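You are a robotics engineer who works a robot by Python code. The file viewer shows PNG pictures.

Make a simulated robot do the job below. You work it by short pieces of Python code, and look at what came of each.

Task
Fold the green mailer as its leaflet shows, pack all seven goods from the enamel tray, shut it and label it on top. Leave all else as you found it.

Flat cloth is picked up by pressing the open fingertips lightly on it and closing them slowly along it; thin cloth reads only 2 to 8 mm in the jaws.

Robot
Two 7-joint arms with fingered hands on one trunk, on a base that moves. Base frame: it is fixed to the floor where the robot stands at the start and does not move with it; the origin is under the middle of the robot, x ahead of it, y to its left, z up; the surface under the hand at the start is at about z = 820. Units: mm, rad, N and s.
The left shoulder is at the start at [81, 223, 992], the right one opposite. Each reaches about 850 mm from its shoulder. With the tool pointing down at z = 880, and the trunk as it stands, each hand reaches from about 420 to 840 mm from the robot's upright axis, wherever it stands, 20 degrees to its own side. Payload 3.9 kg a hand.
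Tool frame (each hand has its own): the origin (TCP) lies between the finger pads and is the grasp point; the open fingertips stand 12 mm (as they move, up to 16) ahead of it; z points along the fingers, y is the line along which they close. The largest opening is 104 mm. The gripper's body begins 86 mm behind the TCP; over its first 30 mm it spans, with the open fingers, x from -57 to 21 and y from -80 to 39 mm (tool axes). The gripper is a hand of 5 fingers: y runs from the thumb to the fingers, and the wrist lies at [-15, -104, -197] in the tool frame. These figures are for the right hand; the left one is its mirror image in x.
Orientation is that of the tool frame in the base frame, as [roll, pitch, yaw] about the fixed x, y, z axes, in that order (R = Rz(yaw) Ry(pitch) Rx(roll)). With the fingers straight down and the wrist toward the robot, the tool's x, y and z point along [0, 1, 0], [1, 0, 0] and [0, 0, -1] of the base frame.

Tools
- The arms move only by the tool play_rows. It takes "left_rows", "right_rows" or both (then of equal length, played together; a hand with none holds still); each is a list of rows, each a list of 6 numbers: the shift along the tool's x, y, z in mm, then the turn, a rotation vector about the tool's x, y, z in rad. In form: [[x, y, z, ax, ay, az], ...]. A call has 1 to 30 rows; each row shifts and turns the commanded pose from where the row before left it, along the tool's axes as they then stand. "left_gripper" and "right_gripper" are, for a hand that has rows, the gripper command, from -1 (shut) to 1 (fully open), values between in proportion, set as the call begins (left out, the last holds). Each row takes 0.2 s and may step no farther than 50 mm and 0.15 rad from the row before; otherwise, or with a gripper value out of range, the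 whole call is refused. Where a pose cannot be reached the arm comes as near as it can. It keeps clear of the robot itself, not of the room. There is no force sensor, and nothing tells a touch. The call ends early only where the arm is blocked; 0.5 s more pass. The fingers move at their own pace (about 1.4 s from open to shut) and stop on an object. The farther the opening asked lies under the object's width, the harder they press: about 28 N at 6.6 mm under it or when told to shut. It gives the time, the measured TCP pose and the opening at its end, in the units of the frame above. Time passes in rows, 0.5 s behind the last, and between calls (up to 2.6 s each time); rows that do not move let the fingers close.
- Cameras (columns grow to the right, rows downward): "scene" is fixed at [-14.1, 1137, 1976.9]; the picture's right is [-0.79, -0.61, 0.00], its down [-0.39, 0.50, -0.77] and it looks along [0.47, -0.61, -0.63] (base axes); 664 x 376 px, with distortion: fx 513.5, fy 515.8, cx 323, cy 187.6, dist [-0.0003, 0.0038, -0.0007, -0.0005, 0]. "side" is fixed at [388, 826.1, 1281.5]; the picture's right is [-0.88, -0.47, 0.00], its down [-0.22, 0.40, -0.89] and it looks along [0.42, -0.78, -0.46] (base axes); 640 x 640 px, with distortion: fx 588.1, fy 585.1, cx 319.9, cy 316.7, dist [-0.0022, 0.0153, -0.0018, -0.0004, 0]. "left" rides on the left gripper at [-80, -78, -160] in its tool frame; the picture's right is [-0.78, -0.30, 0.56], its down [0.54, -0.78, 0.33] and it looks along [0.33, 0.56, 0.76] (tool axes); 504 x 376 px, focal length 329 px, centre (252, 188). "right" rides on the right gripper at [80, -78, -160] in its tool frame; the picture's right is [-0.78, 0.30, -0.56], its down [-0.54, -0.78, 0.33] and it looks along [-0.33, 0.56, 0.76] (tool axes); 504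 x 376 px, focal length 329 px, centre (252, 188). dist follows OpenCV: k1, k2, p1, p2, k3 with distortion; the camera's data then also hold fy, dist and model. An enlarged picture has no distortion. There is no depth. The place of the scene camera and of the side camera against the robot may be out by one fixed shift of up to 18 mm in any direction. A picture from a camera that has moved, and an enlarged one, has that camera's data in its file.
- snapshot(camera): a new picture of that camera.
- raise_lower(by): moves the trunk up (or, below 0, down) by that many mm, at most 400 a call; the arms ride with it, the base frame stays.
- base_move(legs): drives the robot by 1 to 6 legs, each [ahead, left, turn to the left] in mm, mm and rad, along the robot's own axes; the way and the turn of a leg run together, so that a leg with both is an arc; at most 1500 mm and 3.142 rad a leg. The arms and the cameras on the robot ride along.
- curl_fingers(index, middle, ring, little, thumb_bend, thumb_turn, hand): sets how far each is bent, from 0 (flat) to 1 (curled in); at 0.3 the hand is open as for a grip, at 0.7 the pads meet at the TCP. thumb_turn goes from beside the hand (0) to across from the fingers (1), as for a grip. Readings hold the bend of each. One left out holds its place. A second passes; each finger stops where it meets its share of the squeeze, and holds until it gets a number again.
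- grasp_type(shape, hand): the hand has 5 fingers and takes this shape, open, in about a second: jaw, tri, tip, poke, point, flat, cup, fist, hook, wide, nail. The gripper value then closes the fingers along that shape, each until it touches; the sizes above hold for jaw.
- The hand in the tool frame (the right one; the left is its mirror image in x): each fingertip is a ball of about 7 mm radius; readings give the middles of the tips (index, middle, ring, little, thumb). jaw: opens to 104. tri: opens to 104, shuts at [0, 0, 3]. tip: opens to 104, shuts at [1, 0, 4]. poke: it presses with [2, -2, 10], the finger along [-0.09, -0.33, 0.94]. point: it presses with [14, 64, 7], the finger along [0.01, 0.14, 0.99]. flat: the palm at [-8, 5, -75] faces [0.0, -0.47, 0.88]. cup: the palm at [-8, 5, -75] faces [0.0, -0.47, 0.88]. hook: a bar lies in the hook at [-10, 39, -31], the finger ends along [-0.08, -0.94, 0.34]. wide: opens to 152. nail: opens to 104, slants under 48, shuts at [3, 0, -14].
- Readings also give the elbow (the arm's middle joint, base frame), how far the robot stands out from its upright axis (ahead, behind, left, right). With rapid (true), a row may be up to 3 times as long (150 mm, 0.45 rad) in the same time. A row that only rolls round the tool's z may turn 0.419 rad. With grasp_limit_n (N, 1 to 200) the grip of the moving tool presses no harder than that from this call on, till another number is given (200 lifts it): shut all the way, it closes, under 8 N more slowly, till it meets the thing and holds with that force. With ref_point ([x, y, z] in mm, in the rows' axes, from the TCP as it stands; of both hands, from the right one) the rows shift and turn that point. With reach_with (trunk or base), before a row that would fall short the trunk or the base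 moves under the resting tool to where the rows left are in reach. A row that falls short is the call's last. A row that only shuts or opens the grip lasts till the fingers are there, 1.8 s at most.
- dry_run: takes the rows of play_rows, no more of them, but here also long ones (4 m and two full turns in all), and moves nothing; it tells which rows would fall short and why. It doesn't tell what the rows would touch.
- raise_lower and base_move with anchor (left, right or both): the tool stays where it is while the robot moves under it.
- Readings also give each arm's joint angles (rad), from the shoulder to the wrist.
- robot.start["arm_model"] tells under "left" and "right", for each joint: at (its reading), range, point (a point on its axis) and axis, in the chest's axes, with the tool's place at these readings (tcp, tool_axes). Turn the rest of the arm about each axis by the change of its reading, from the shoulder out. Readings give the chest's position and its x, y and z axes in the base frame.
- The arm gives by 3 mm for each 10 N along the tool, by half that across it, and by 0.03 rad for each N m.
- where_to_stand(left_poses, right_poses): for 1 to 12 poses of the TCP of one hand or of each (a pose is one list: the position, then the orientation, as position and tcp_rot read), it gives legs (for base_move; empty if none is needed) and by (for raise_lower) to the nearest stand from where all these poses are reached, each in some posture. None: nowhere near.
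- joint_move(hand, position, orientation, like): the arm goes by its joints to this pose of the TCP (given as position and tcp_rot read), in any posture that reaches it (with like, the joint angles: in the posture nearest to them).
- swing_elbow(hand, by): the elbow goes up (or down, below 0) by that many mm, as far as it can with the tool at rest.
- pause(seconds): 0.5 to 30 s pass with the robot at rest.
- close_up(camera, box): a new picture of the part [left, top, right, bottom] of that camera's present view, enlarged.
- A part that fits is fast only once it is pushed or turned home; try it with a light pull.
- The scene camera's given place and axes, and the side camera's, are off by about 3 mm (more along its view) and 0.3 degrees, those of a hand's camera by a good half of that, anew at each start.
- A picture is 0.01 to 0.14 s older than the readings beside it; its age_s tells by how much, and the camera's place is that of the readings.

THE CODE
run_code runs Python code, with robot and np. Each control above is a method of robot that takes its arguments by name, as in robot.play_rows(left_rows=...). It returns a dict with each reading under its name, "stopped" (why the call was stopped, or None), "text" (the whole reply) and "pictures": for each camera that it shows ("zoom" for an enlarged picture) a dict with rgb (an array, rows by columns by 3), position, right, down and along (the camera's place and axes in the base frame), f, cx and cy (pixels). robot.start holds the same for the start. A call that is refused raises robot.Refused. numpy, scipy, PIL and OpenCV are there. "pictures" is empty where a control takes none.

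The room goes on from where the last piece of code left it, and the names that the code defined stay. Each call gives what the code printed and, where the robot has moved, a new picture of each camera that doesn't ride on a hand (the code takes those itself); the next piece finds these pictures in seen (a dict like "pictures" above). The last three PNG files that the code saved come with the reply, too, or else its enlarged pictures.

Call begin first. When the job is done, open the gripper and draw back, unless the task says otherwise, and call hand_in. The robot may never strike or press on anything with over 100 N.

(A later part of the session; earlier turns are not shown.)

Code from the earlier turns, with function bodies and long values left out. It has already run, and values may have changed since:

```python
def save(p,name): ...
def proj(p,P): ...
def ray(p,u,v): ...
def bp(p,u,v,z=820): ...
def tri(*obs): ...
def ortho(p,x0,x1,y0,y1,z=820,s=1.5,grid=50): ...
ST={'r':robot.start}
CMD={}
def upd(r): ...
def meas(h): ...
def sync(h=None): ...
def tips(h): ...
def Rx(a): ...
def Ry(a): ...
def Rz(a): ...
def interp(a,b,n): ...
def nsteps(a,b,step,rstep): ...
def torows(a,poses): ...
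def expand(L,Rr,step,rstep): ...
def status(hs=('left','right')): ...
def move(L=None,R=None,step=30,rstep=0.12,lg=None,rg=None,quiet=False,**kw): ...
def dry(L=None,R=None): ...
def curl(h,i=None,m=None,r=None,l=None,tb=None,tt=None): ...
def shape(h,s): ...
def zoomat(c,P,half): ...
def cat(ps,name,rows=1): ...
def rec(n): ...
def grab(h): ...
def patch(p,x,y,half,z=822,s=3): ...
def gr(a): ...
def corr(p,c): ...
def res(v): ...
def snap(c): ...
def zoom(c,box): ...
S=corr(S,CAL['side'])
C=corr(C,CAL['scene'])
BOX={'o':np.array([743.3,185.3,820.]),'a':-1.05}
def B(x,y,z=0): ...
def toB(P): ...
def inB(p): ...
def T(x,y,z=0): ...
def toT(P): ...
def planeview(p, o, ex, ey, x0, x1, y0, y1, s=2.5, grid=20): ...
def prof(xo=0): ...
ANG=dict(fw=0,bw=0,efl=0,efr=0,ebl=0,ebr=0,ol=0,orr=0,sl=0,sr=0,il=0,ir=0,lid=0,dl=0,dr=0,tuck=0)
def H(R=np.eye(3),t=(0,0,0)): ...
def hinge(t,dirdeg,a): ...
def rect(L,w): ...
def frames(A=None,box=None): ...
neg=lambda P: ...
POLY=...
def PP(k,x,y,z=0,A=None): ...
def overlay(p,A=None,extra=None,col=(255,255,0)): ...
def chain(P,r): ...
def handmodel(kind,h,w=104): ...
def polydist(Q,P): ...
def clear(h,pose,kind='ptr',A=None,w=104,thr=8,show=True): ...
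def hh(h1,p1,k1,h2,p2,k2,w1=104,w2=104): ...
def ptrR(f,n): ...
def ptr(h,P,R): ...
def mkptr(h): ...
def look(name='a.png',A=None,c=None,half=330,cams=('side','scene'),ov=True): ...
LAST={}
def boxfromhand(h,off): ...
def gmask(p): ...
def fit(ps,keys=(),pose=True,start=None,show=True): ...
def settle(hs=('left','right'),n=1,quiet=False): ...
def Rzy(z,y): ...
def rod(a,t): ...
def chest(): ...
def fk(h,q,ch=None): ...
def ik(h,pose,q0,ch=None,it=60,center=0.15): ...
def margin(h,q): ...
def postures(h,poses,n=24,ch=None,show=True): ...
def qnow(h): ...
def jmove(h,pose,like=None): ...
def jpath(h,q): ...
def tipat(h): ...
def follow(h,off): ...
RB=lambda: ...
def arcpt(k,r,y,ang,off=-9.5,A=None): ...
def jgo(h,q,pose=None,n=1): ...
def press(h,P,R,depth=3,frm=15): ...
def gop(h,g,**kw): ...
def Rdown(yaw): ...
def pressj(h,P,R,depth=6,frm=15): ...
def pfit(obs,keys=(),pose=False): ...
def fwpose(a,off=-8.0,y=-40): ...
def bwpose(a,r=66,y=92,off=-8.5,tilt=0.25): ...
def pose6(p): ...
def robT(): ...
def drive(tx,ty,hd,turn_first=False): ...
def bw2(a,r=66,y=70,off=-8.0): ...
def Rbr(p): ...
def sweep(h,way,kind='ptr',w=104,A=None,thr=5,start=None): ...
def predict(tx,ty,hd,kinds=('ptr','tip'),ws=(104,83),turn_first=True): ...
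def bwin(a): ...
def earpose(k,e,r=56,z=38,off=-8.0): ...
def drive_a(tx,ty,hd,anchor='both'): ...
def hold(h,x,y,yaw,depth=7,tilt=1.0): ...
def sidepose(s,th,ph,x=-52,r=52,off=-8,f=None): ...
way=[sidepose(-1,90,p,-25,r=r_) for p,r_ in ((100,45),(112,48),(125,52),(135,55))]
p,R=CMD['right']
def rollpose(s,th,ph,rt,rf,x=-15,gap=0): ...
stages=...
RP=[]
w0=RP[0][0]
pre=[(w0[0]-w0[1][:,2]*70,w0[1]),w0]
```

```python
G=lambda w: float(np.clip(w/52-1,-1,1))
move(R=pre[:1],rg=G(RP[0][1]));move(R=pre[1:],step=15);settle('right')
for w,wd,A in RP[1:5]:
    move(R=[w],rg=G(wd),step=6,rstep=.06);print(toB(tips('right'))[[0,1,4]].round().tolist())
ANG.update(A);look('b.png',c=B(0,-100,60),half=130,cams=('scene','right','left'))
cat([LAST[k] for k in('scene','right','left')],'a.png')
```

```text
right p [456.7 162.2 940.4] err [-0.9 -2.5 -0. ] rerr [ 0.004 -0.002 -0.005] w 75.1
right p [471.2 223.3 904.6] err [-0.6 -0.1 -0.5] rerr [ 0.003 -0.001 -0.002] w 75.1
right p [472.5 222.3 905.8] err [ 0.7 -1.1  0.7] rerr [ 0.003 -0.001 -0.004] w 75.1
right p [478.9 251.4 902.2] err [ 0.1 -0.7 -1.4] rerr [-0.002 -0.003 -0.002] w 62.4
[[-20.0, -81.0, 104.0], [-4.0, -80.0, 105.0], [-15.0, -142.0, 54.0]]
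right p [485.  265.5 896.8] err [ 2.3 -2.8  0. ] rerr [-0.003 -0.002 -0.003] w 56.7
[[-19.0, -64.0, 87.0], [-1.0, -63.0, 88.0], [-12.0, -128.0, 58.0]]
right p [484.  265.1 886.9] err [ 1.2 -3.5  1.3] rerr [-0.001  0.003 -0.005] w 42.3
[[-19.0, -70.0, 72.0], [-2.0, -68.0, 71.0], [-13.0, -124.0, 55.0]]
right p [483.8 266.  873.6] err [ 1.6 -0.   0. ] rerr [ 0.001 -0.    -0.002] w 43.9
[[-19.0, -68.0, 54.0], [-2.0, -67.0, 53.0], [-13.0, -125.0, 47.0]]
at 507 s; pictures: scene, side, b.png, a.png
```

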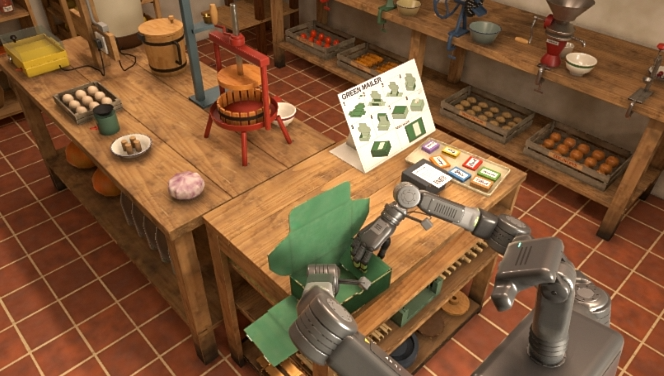

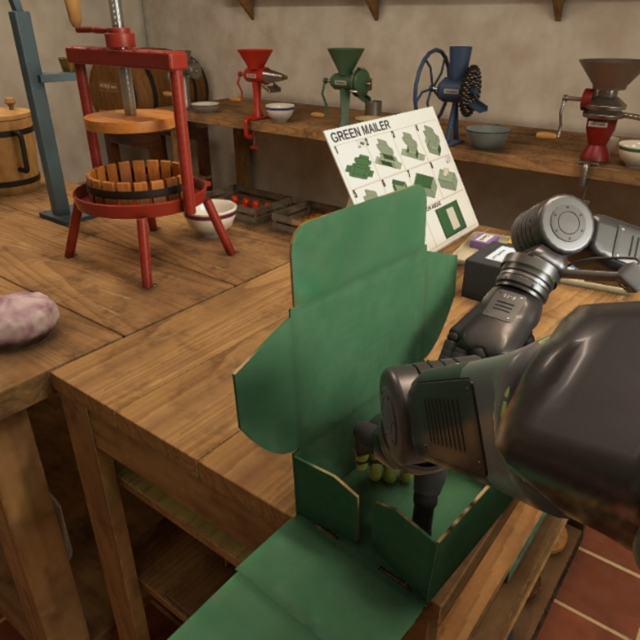

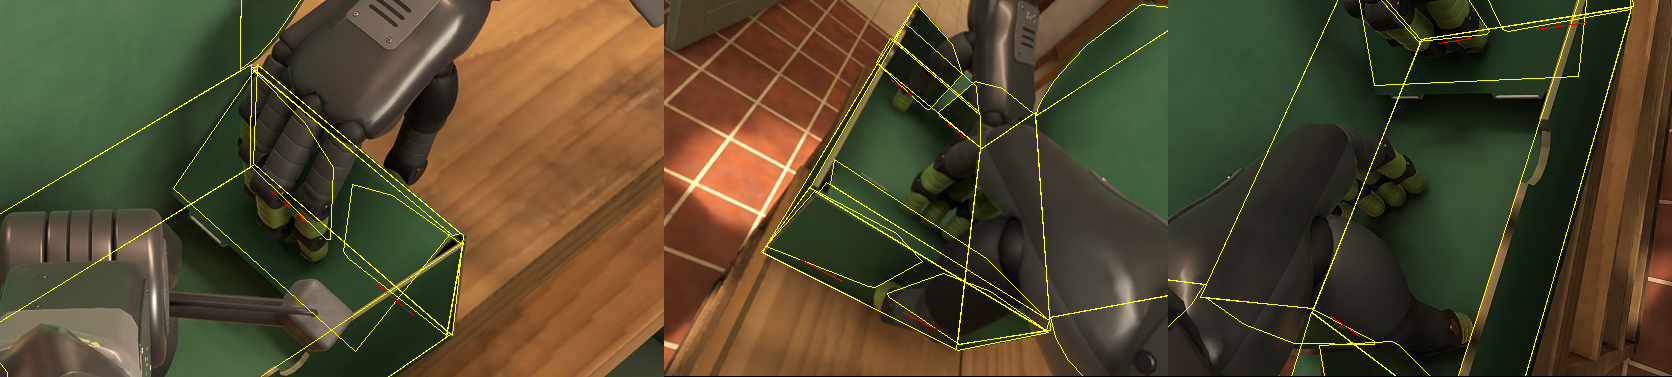

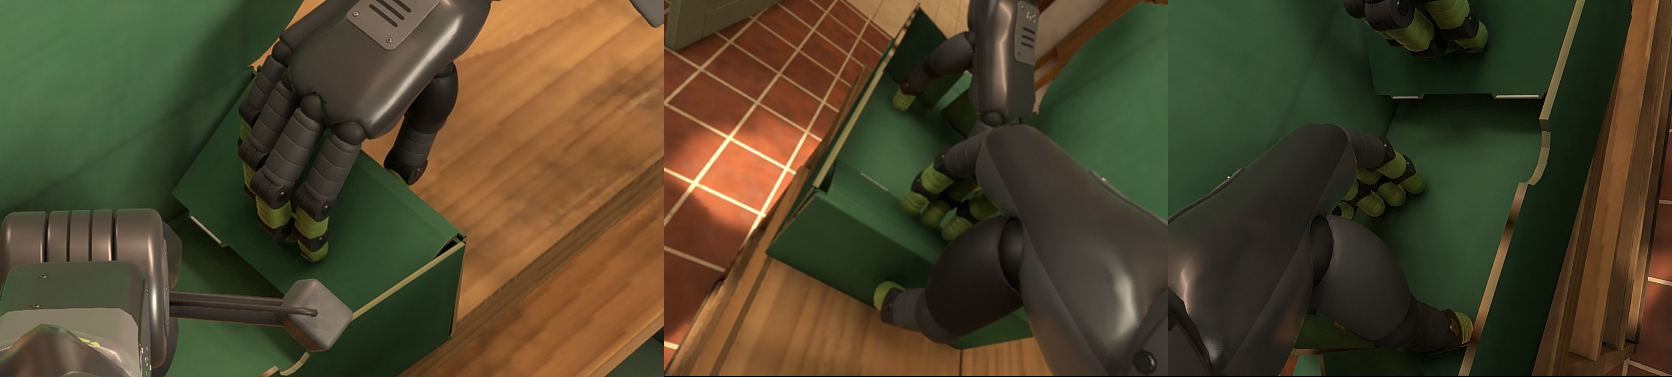

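```python
for w,wd,A in RP[5:7]:
    move(R=[w],rg=G(wd),step=5,rstep=.06);print(toB(tips('right'))[[0,1,4]].round().tolist())
ANG.update(A);look('b.png',c=B(0,-100,40),half=110,cams=('scene','right','left'))
w,wd,A=RP[7]
move(R=[w],rg=G(8),step=3,rstep=.06);print(toB(tips('right'))[[0,1,4]].round().tolist())
ANG.update(A);look('a.png',c=B(0,-100,40),half=110,cams=('scene','right','left'),ov=False)
save(zoomat('left',B(0,-105,10),50),'c.png')
```

```text
right p [480.4 259.8 864.3] err [-0.5 -1.   1.3] rerr [ 0.     0.001 -0.002] w 34.2
[[-21.0, -78.0, 41.0], [-4.0, -78.0, 41.0], [-16.0, -123.0, 42.0]]
right p [479.9 255.  859.3] err [0.5 0.5 3.2] rerr [ 0.002 -0.003 -0.004] w 27.0
[[-21.0, -87.0, 35.0], [-4.0, -87.0, 37.0], [-15.0, -123.0, 39.0]]
right p [478.9 253.7 859.2] err [0.8 4.7 6.2] rerr [ 0.012 -0.01   0.003] w 25.0
[[-20.0, -90.0, 35.0], [-4.0, -90.0, 35.0], [-15.0, -123.0, 39.0]]
at 511 s; pictures: scene, side, b.png, a.png, c.png
```

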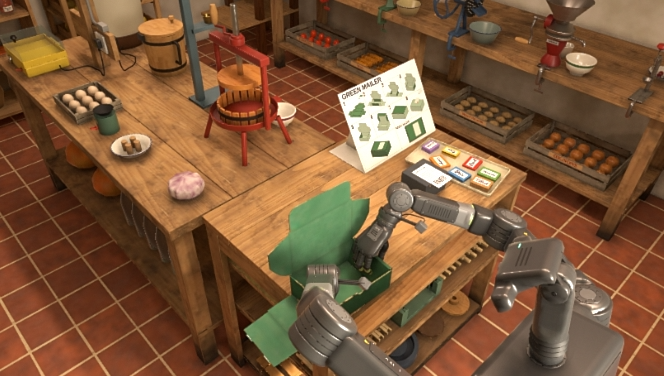

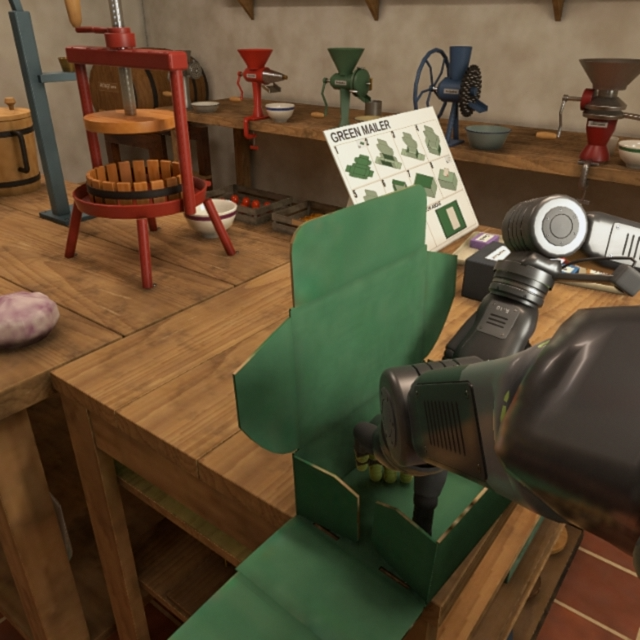

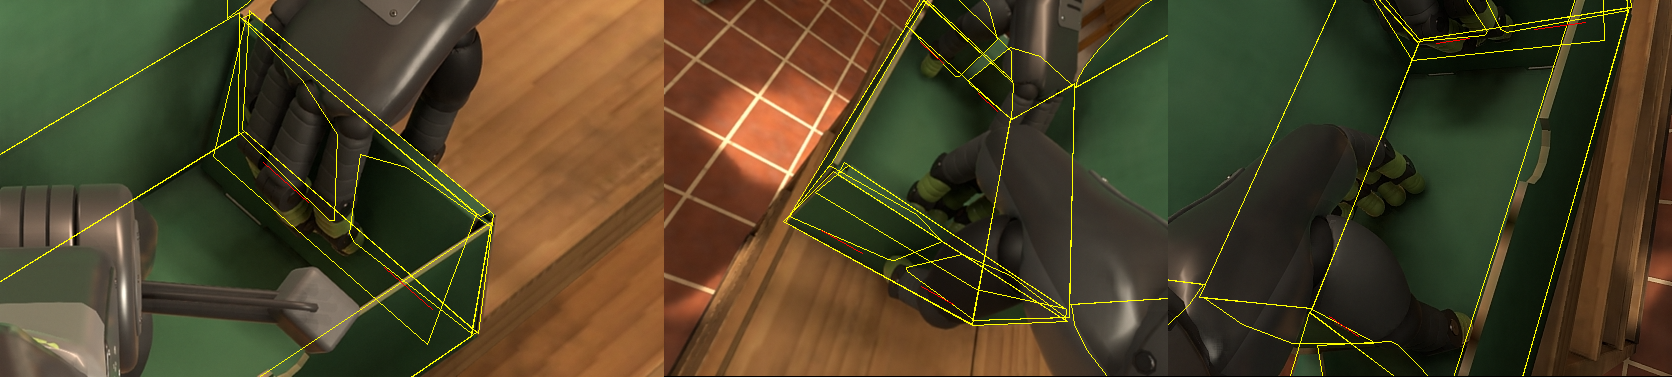

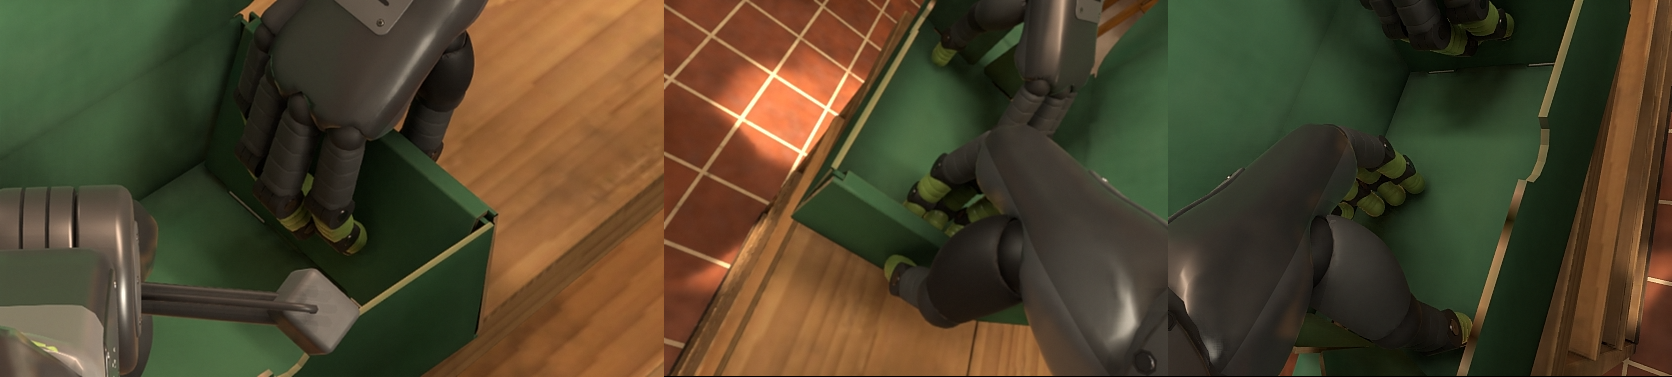

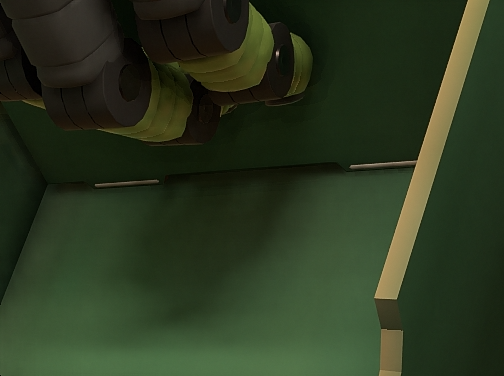

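```python
p,R=CMD['right']
for dz in (6,9,12):
    move(R=[(p+[0,0,dz]+RB()@[0,2,0],R)],step=3);print(dz,toB(tips('right'))[[0,1,4]].round().tolist())
    if ST['r']['right_gripper_width']<13: break
look('a.png',c=B(0,-100,40),half=110,cams=('scene','right','left'),ov=False)
save(zoomat('left',B(0,-105,10),50),'c.png')
```

```text
right p [480.1 253.7 860.3] err [1.6 2.7 1.3] rerr [ 0.01  -0.003  0.001] w 23.8
6 [[-19.0, -90.0, 36.0], [-3.0, -90.0, 35.0], [-15.0, -121.0, 40.0]]
right p [480.1 253.4 860.6] err [ 1.6  2.4 -1.4] rerr [ 0.009 -0.003  0.002] w 23.1
9 [[-19.0, -90.0, 36.0], [-3.0, -90.0, 36.0], [-15.0, -122.0, 40.0]]
right p [480.7 252.1 860.6] err [ 2.2  1.1 -4.4] rerr [ 0.005  0.001 -0.001] w 22.9
12 [[-20.0, -92.0, 36.0], [-2.0, -91.0, 36.0], [-13.0, -123.0, 40.0]]
at 512 s; pictures: scene, side, a.png, c.png
```

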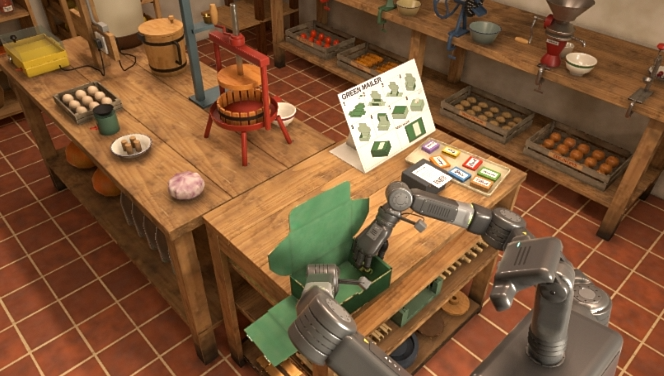

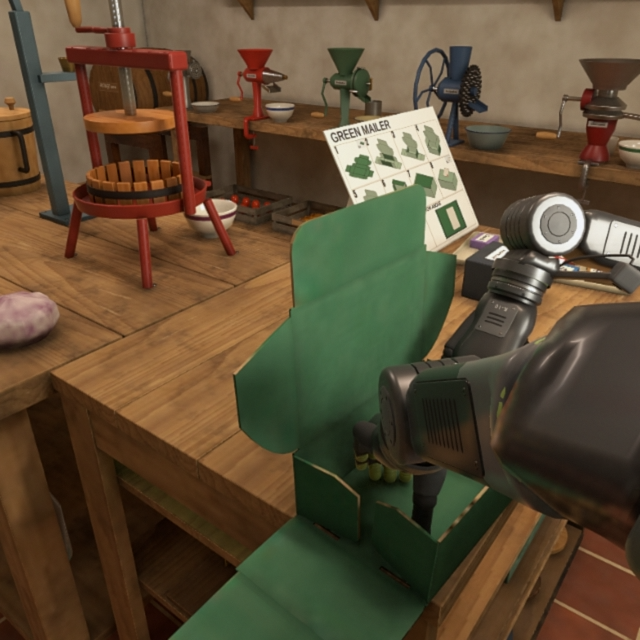

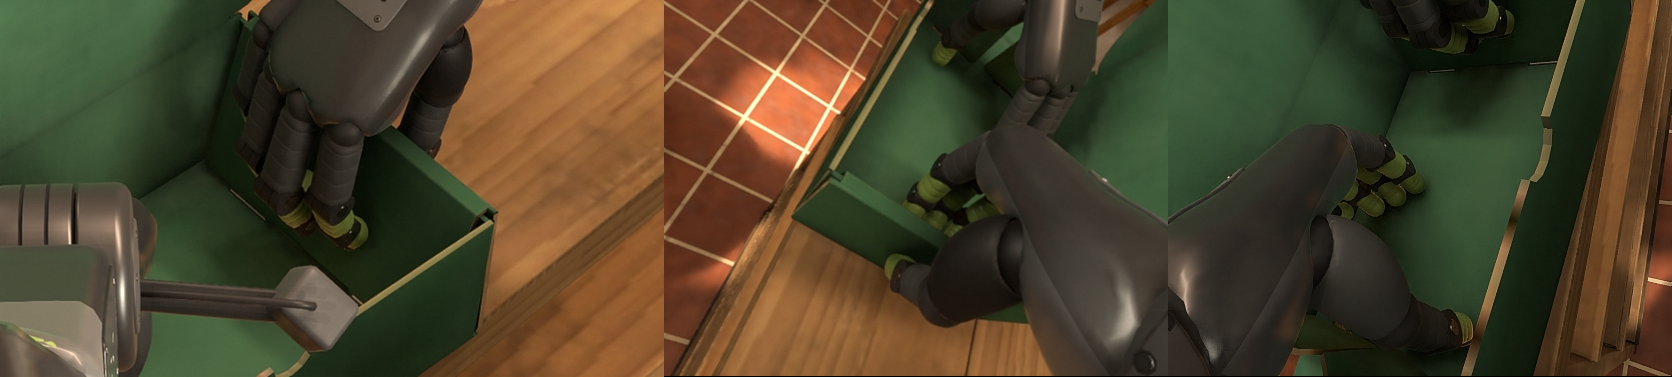

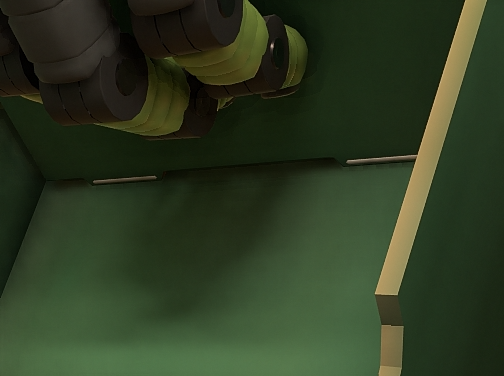

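```python
move(R=[(p+[0,0,7]+RB()@[0,4,0],R)],step=3)
zl=zoomat('left',B(0,-105,10),50)
for uv in[(92,182),(156,178),(347,162),(414,157),(47,181)]:print(toB(bp(zl,*uv,z=823)).round(1))
z1=zoomat('right',B(-76,-113,72),22);z2=zoomat('scene',B(-76,-113,65),35);z3=zoomat('scene',B(76,-113,65),35)
cat([z1,z2,z3],'a.png');cat([overlay(z,{'sr':82,'ir':82}) for z in(z1,z2,z3)],'b.png')
print(ST['r']['right_fingertips'],ST['r']['right_bend'])
```

```text
right p [480.7 253.3 859.7] err [ 1.7  0.4 -0.3] rerr [ 0.006 -0.006  0.001] w 23.3
[ 50.8 -83.3   3. ]
[ 26.7 -83.    3. ]
[-30.3 -83.6   3. ]
[-46.5 -83.6   3. ]
[ 70.4 -84.9   3. ]
[[6.3, 19.1, 3.1], [-11.0, 20.7, 2.4], [-26.8, 18.9, -0.1], [-43.6, 19.4, -12.3], [-0.1, -11.6, 2.0]] [0.61, 0.6, 0.61, 0.63, 0.63, 1.0]
at 513 s; pictures: scene, side, a.png, b.png
```

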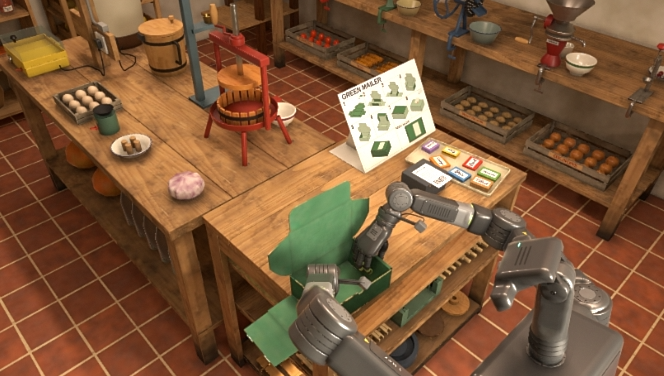

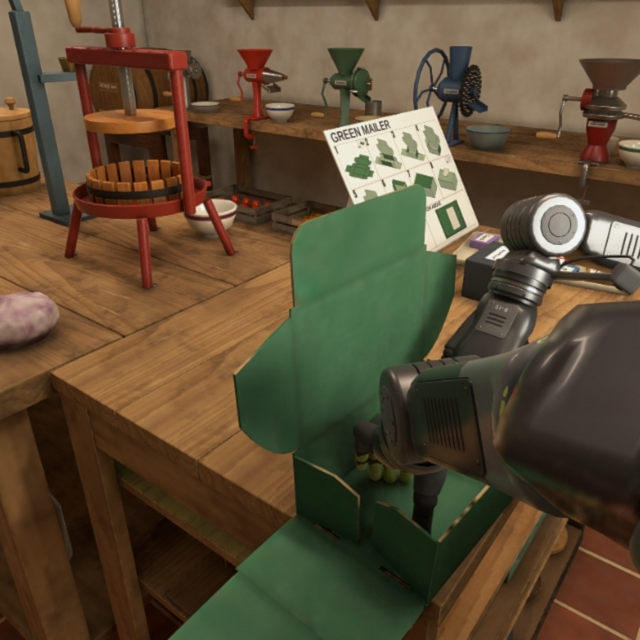

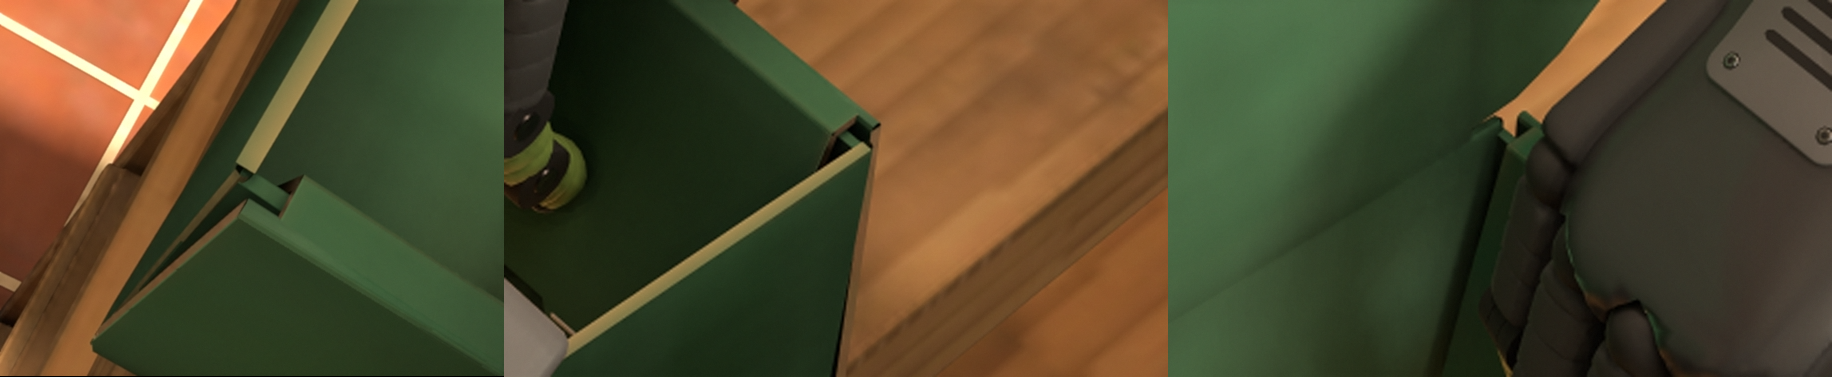

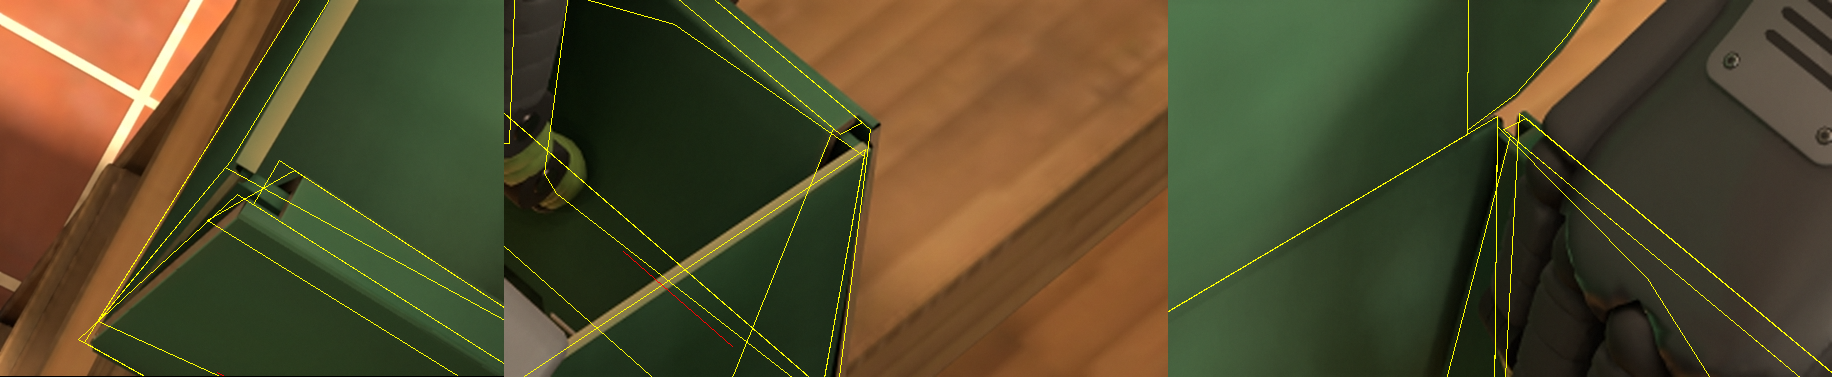

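```python
for a,b in [((283,214),(353,116)),((300,176),(328,133)),((247,200),(377,124)),((237,164),(367,144))]:
    X,e=tri((z1,*a),(z2,*b));print(toB(X).round(1),e)
print(toB(bp(z2,353,116,z=899)),toB(bp(z2,328,133,z=899)))
def onx(p,u,v,x):
    o,d=ray(p,u,v);o=toB(o);d=d@RB();return (o+d*(x-o[0])/d[0]).round(1)
print([onx(z2,*u,-74) for u in[(353,116),(328,133),(313,168)]],[onx(z1,*u,-74) for u in[(283,214),(300,176)]])
z4=zoomat('scene',B(-74,-112,72),14);z5=zoomat('right',B(-74,-112,76),9);z6=zoomat('left',B(38,-85,3),14)
cat([z4,z5,z6],'a.png')
```

```text
[ -73.6 -117.8   79.7] [0.9, 0.9]
[ -73.5 -111.9   78.7] [0.5, 0.5]
[ -78.1 -119.2   80.5] [1.1, 1.1]
[ -80.3 -115.3   79.2] [0.5, 0.5]
[ -74.12873081 -118.372539     79.        ] [ -74.20996596 -111.75095072   79.        ]
[array([ -74. , -118.5,   78.8]), array([ -74. , -112. ,   78.6]), array([ -74. , -108.9,   71. ])] [array([ -74. , -121. ,   87.3]), array([ -74. , -114.9,   84.8])]
at 513 s; pictures: a.png
```

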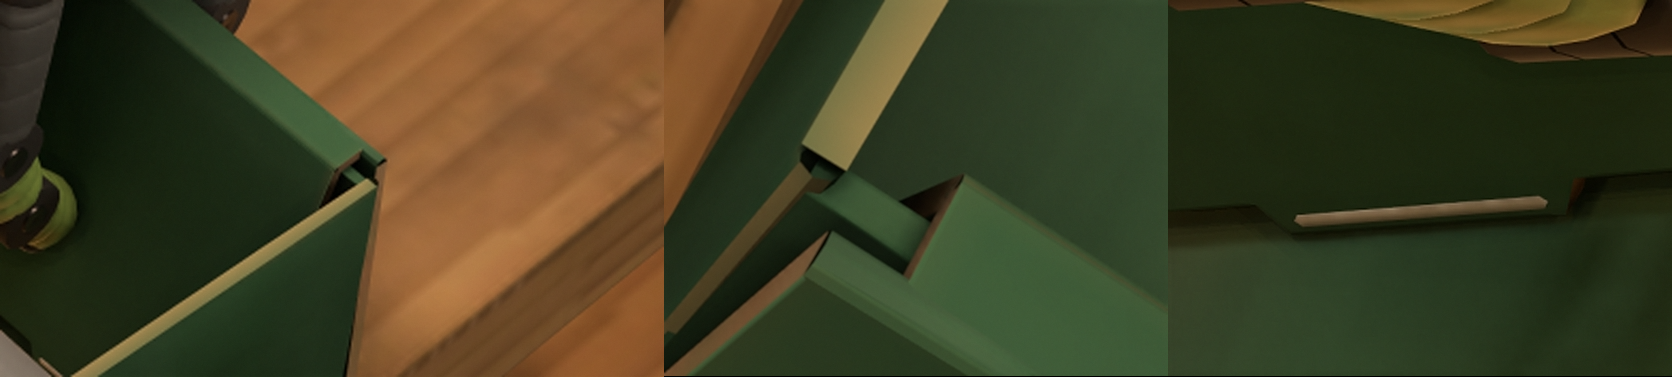

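```python
status()
names=[k for k,v in globals().items() if callable(v) and getattr(v,'__module__',None) in ('__main__',None,'builtins') and not k.startswith('_')]
print(names)
print(BOX,ANG)
```

```text
left p [524.7 400.3 834. ] err [ 2.2 -2.6  6.7] rerr [-0.017 -0.018 -0.001] w 77.9
right p [480.7 253.3 859.7] err [ 1.7  0.4 -0.3] rerr [ 0.006 -0.006  0.001] w 23.3
['save', 'proj', 'ray', 'bp', 'tri', 'ortho', 'snap', 'zoom', 'upd', 'meas', 'sync', 'tips', 'Rx', 'Ry', 'Rz', 'interp', 'nsteps', 'torows', 'expand', 'status', 'move', 'dry', 'curl', 'shape', 'zoomat', 'cat', 'rec', 'grab', 'patch', 'gr', 'T', 'corr', 'res', 'B', 'toB', 'inB', 'toT', 'planeview', 'prof', 'H', 'hinge', 'rect', 'frames', 'neg', 'PP', 'overlay', 'chain', 'handmodel', 'polydist', 'clear', 'hh', 'ptrR', 'ptr', 'mkptr', 'look', 'boxfromhand', 'gmask', 'fit', 'settle', 'Rzy', 'rod', 'chest', 'fk', 'ik', 'margin', 'postures', 'qnow', 'jmove', 'jpath', 'tipat', 'follow', 'RB', 'arcpt', 'jgo', 'press', 'fwpose', 'gop', 'Rdown', 'pressj', 'pfit', 'bwpose', 'pose6', 'robT', 'drive', 'bw2', 'Rbr', 'sweep', 'predict', 'bwin', 'earpose', 'hold', 'drive_a', 'sidepose', 'rollpose', 'G', 'onx']
{'o': array([519.70862688, 357.24345827, 820.        ]), 'a': np.float64(-13.617843626984344)} {'fw': 87.5, 'bw': 87.5, 'efl': np.float64(101.52721348937217), 'efr': 95, 'ebl': 96, 'ebr': 95, 'ol': np.float64(-6.5798699980376165), 'orr': 90, 'sl': 0, 'sr': 90.0, 'il': 0, 'ir': 90.0, 'lid': 0, 'dl': 0, 'dr': 0, 'tuck': 0}
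at 513 s; pictures: none, as the robot has not moved
```

```python
print(POLY)
a=snap('scene');b=snap('side');c=snap('left');d=snap('right')
save(a,'a.png') if False else None
```

```text
{'base': [(-77, -118), (77, -118), (77, 118), (-77, 118)], 'fw': [(0, -114.5), (77, -114.5), (77, 114.5), (0, 114.5)], 'bw': [(0, -114.5), (77.5, -114.5), (77.5, 114.5), (0, 114.5)], 'efl': [(0, 2), (69, 2), (72.5, 5), (72.5, 59), (47, 72), (0, 75)], 'efr': [(0, -2), (69, -2), (72.5, -5), (72.5, -59), (47, -72), (0, -75)], 'ebl': [(0, -2), (69, -2), (72.5, -5), (72.5, -59), (47, -72), (0, -75)], 'ebr': [(0, 2), (69, 2), (72.5, 5), (72.5, 59), (47, 72), (0, 75)], 'ol': [(0, -78), (78, -78), (78, 78), (0, 78)], 'orr': [(0, -78), (78, -78), (78, 78), (0, 78)], 'sl': [(0, -76), (6, -76), (6, 76), (0, 76)], 'sr': [(0, -76), (6, -76), (6, 76), (0, 76)], 'il': [(0, -74), (76.5, -71), (76.5, 71), (0, 74)], 'ir': [(0, -74), (76.5, -71), (76.5, 71), (0, 74)], 'lid': [(0, -107), (149.5, -107), (149.5, 107), (0, 107)], 'tuck': [(0, -102), (55, -102), (67, -96), (72, -85), (72, 85), (67, 96), (55, 102), (0, 102)], 'dl': [(0, -1), (12, -3), (25, -10), (42, -25), (56, -45), (68, -65), (68, -118), (0, -143)], 'dr': [(0, 1), (12, 3), (25, 10), (42, 25), (56, 45), (68, 65), (68, 118), (0, 143)]}
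at 513 s; pictures: none, as the robot has not moved
```

```python
z1=zoomat('scene',B(0,-60,40),130)
z2=snap('left');z3=snap('right');z4=snap('side')
cat([z1,z4],'a.png');cat([z2,z3],'b.png')
print(toB(tips('right')).round(1),ST['r']['right_bend'])
```

```text
[[ -19.7  -91.4   35.1]
 [  -2.4  -89.7   35.7]
 [  13.3  -91.3   38.4]
 [  30.1  -89.9   50.6]
 [ -13.3 -121.9   38.6]] [0.61, 0.6, 0.61, 0.63, 0.63, 1.0]
at 513 s; pictures: a.png, b.png
```

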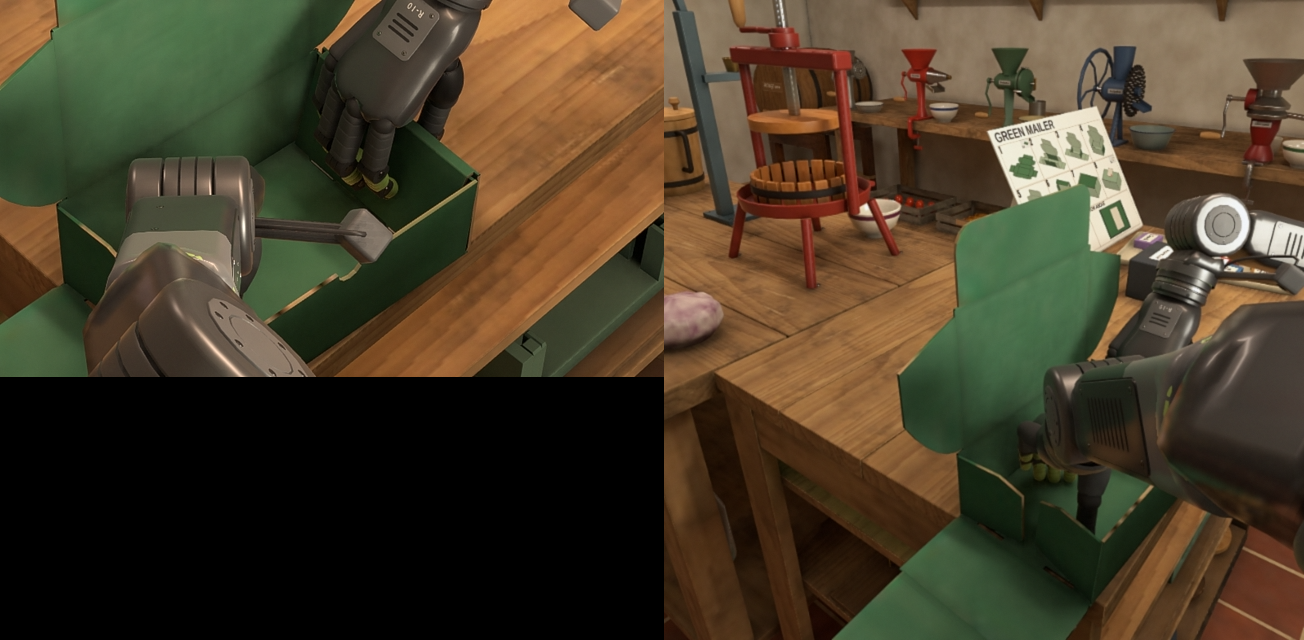

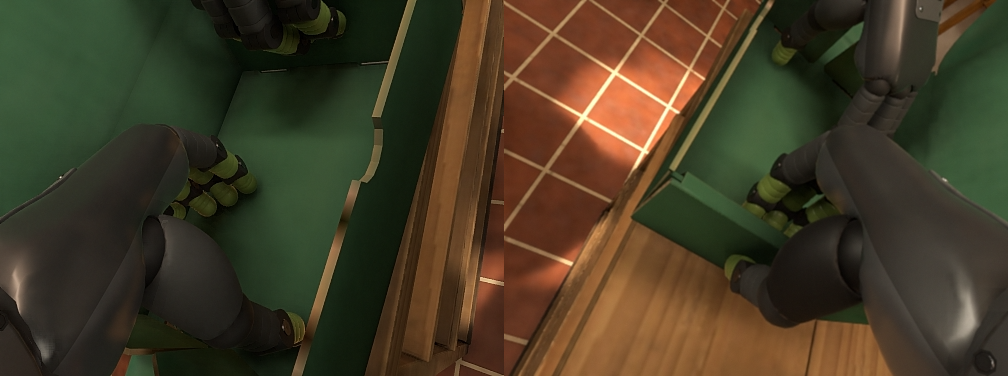

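```python
z=zoom('left',[220,0,420,149]);z2=zoom('right',[120,140,300,274])
cat([z,z2],'a.png')
for u,v in []: pass
```

```text
at 513 s; pictures: a.png
```

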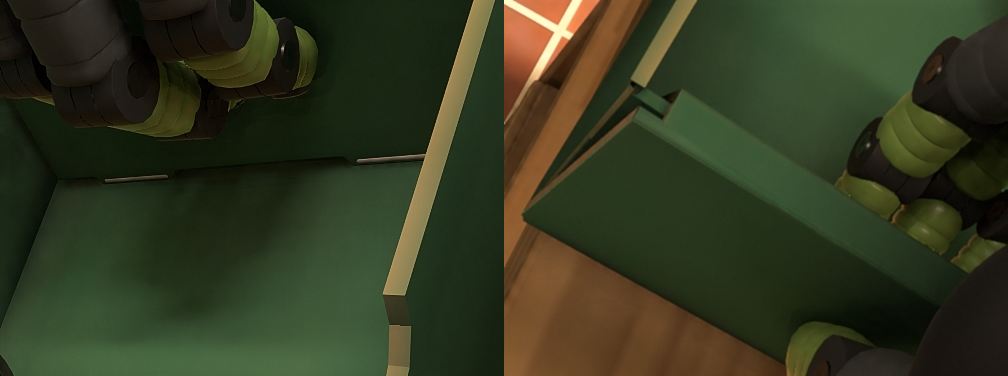

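```python
z=zoom('left',[240,45,310,97]);z2=zoom('left',[335,35,405,87])
def br(p,g=2.2): 
    return np.clip((p['rgb']/255.)**0.6*255*1.3,0,255).astype(np.uint8)
cat([br(z),br(z2)],'a.png')
Z1,Z2=z,z2
print(toB(z['position']))
```

```text
[-122.91875327   43.54855855  169.70180531]
at 513 s; pictures: a.png
```

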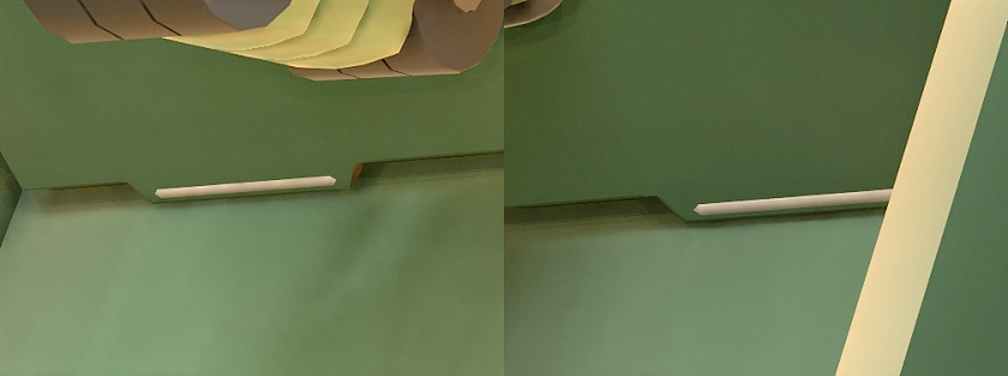

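```python
ims=[]
for yy in (-40,40):
    P=PP('il',78,yy);print(P,proj(C,P),proj(S,P))
    ims.append(br(zoomat('scene',P,55)))
cat(ims,'a.png')
for (p,pts) in ((Z1,[(157,194),(335,180),(150,203),(349,189),(130,182),(360,163),(22,190)]),(Z2,[(697,209),(690,221),(657,197)])):
    for u,v in pts:
        if p is Z2:u-=504
        print((u,v),toB(bp(p,u,v,821.5)).round(1),toB(bp(p,u,v,825)).round(1))
```

```text
[624.25744121 618.9171467  802.43672181] [[249.74087079 338.32504186]] [[188.51014863 668.4722841 ]]
[546.50642336 637.75273067 802.43672181] [[266.74751503 359.45022228]] [[256.20715683 741.60289306]]
(157, 194) [ 50.5 -84.1   1.5] [ 46.9 -81.5   5. ]
(335, 180) [ 26.9 -84.3   1.5] [ 23.8 -81.6   5. ]
(150, 203) [ 51.  -83.    1.5] [ 47.4 -80.4   5. ]
(349, 189) [ 24.7 -83.1   1.5] [ 21.6 -80.4   5. ]
(130, 182) [ 55.1 -86.    1.5] [ 51.4 -83.3   5. ]
(360, 163) [ 24.5 -86.1   1.5] [ 21.5 -83.4   5. ]
(22, 190) [ 71.3 -86.    1.5] [ 67.2 -83.3   5. ]
(193, 209) [-30.4 -84.6   1.5] [-32.4 -81.9   5. ]
(186, 221) [-30.2 -83.4   1.5] [-32.1 -80.8   5. ]
(153, 197) [-26.3 -86.2   1.5] [-28.3 -83.5   5. ]
at 513 s; pictures: a.png
```

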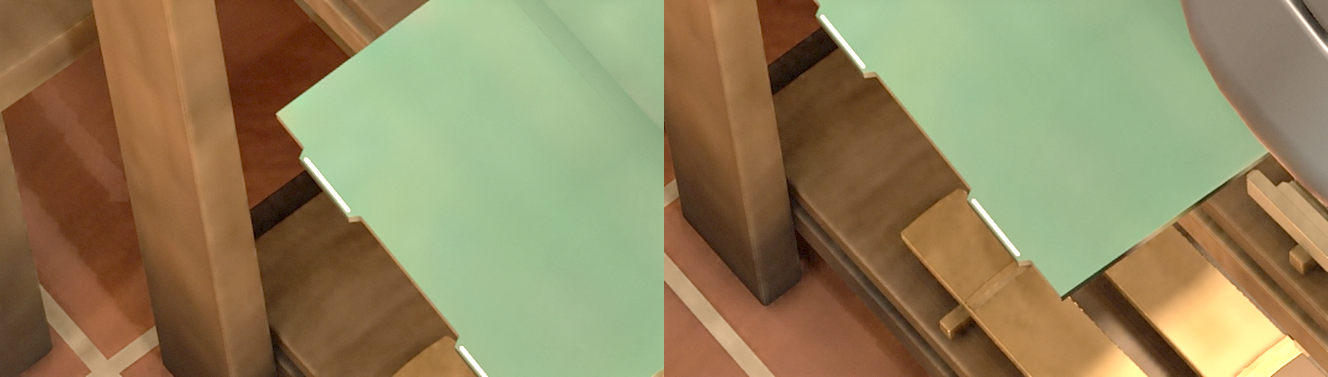

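```python
p0,Rr=CMD['right']
gop('right',G(31))
print(toB(tips('right')).round(1)[[0,1,2,4]].tolist())
move(R=[(p0+RB()@[0,4,-21],Rr)],step=6,rg=G(35))
print(toB(tips('right')).round(1)[[0,1,2,4]].tolist())
z=zoom('left',[220,0,420,149])
cat([z,snap('right')],'a.png')
```

```text
[[-21.0, -88.4, 34.5], [-3.8, -87.9, 34.7], [13.1, -88.7, 37.1], [-14.9, -128.7, 38.7]]
right p [481.3 255.1 839.4] err [ 1.4 -1.7  0.4] rerr [-0.002 -0.001 -0.003] w 36.1
[[-19.3, -82.6, 14.3], [-2.6, -81.6, 13.5], [14.3, -84.5, 17.0], [-12.7, -126.5, 18.4]]
at 516 s; pictures: scene, side, a.png
```

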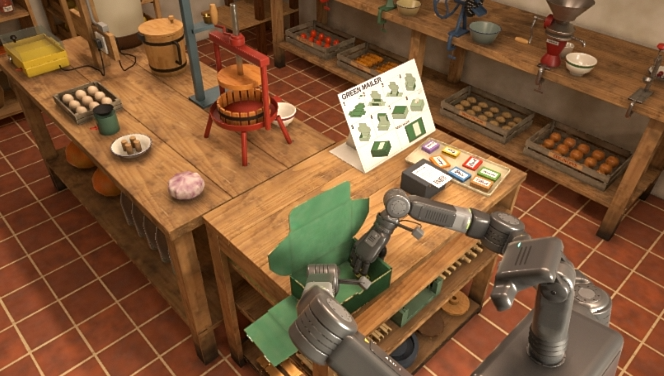

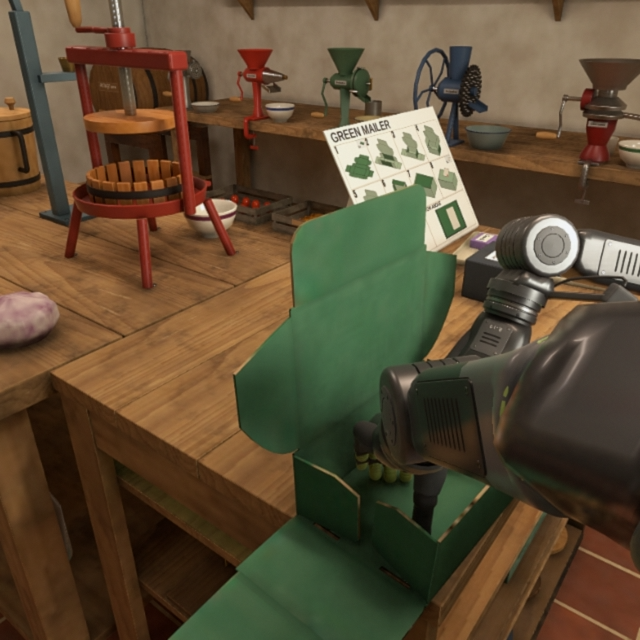

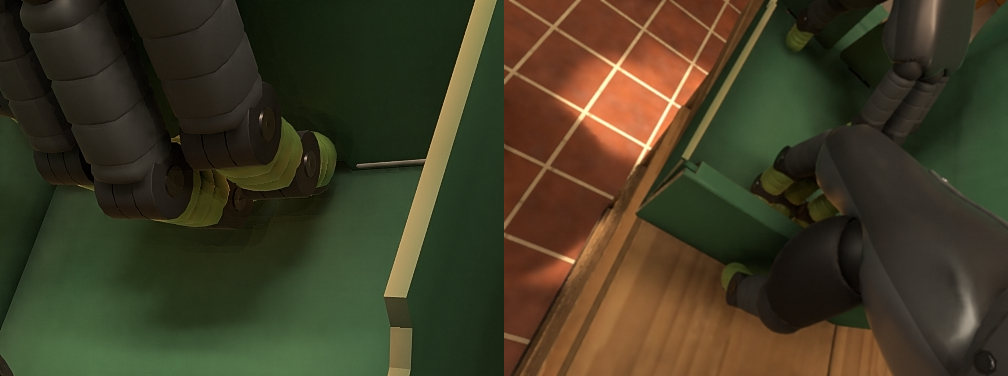

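```python
p0,Rr=CMD['right']
move(R=[(p0+RB()@[0,-1,0],Rr),(p0+RB()@[0,-2,0],Rr),(p0+RB()@[0,-3,0],Rr),(p0+RB()@[0,-4,0],Rr)],rg=-1)
gop('right',-1)
print(toB(tips('right')).round(1)[[0,1,2,4]].tolist());status()
z=zoom('left',[220,0,420,149])
cat([z,snap('right')],'a.png')
```

```text
right p [479.6 249.8 835.6] err [ 0.6 -3.1 -3.4] rerr [-0.003  0.003 -0.004] w 24.4
[[-19.0, -98.6, 12.7], [-3.8, -97.2, 12.6], [13.0, -96.7, 16.6], [-15.2, -116.4, 18.1]]
left p [524.9 401.  833.5] err [ 2.4 -1.9  6.2] rerr [-0.016 -0.018  0.004] w 76.8
right p [478.8 250.4 836.9] err [-0.2 -2.5 -2.1] rerr [-0.005  0.004 -0.002] w 17.0
at 518 s; pictures: scene, side, a.png
```

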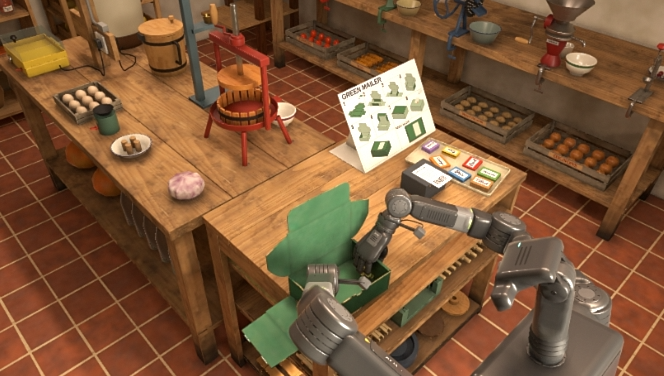

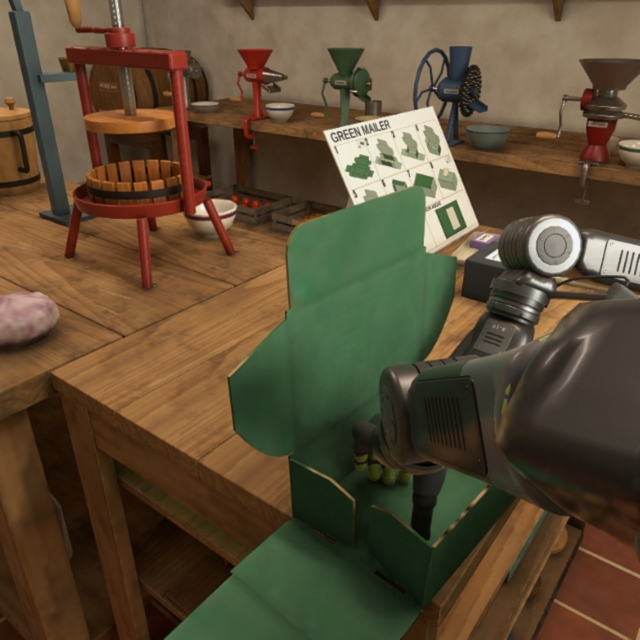

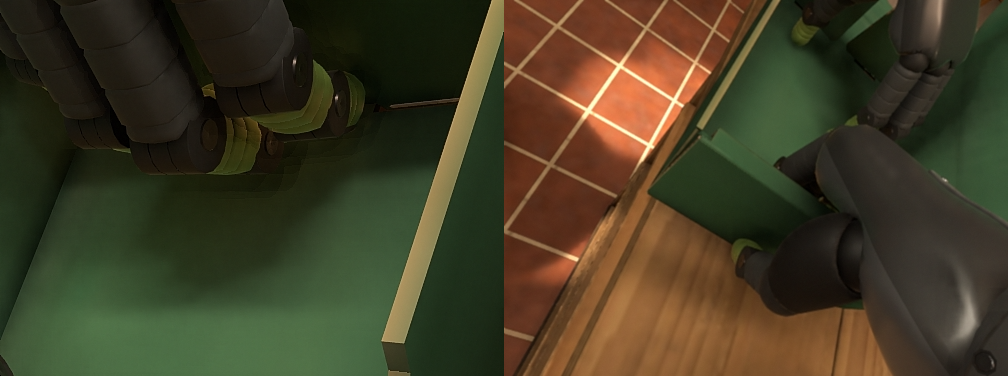

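```python
upd(robot.pause(seconds=1))
print(toB(tips('right')).round(1)[[0,1,2,4]].tolist(),ST['r']['right_gripper_width'])
za=zoom('left',[220,0,420,149])
gop('right',G(30))
print(toB(tips('right')).round(1)[[0,1,2,4]].tolist(),ST['r']['right_gripper_width'])
z=zoom('left',[220,0,420,149])
cat([br(za),br(z),snap('right')],'a.png')
```

```text
[[-18.3, -97.8, 13.0], [-2.8, -97.0, 12.6], [13.0, -96.3, 17.4], [-14.5, -116.1, 16.9]] 14.5
[[-17.3, -91.7, 12.1], [-0.3, -92.5, 12.9], [15.3, -90.8, 15.5], [-12.1, -136.1, 17.6]] 30.6
at 521 s; pictures: scene, side, a.png
```

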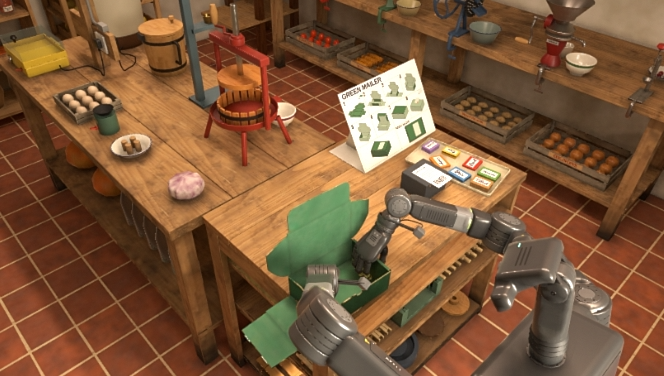

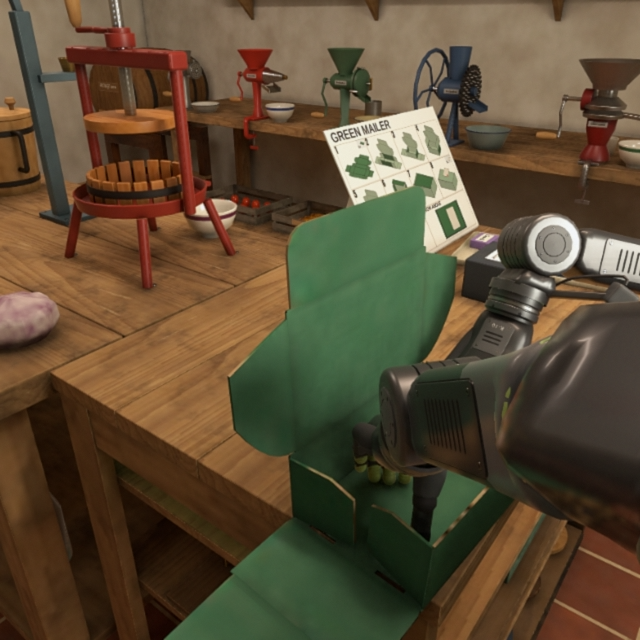

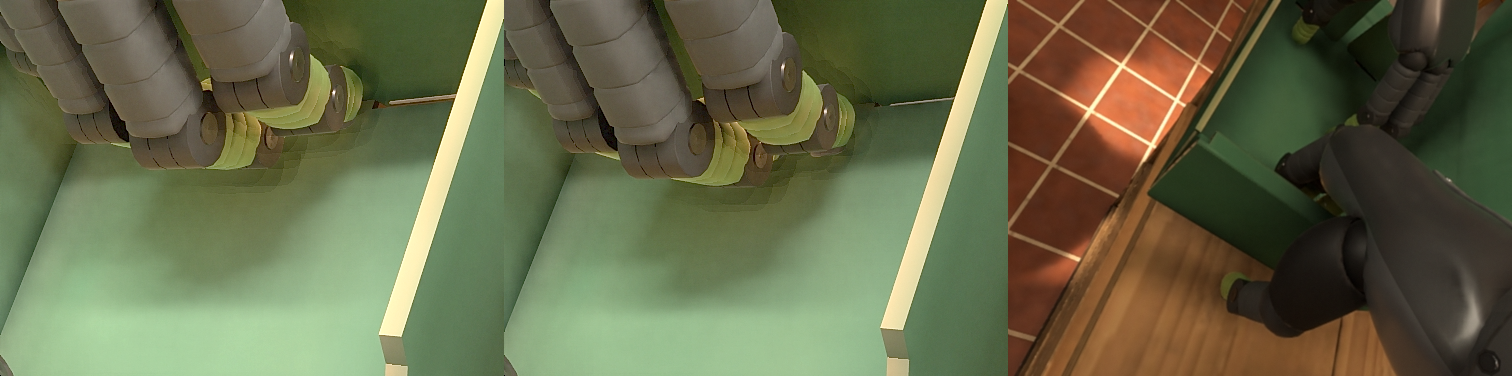

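```python
p0,Rr=CMD['right']
gop('right',G(56))
move(R=[(p0+RB()@[0,2,110],Rr)],step=15)
z=zoom('left',[220,0,420,149])
zz=zoomat('scene',B(0,-60,40),130)
cat([br(z),snap('right'),zz],'a.png')
ZL=z
```

```text
right p [478.7 253.  947.6] err [-0.8 -1.8 -1.4] rerr [-0.004  0.001 -0.004] w 55.6
at 524 s; pictures: scene, side, a.png
```

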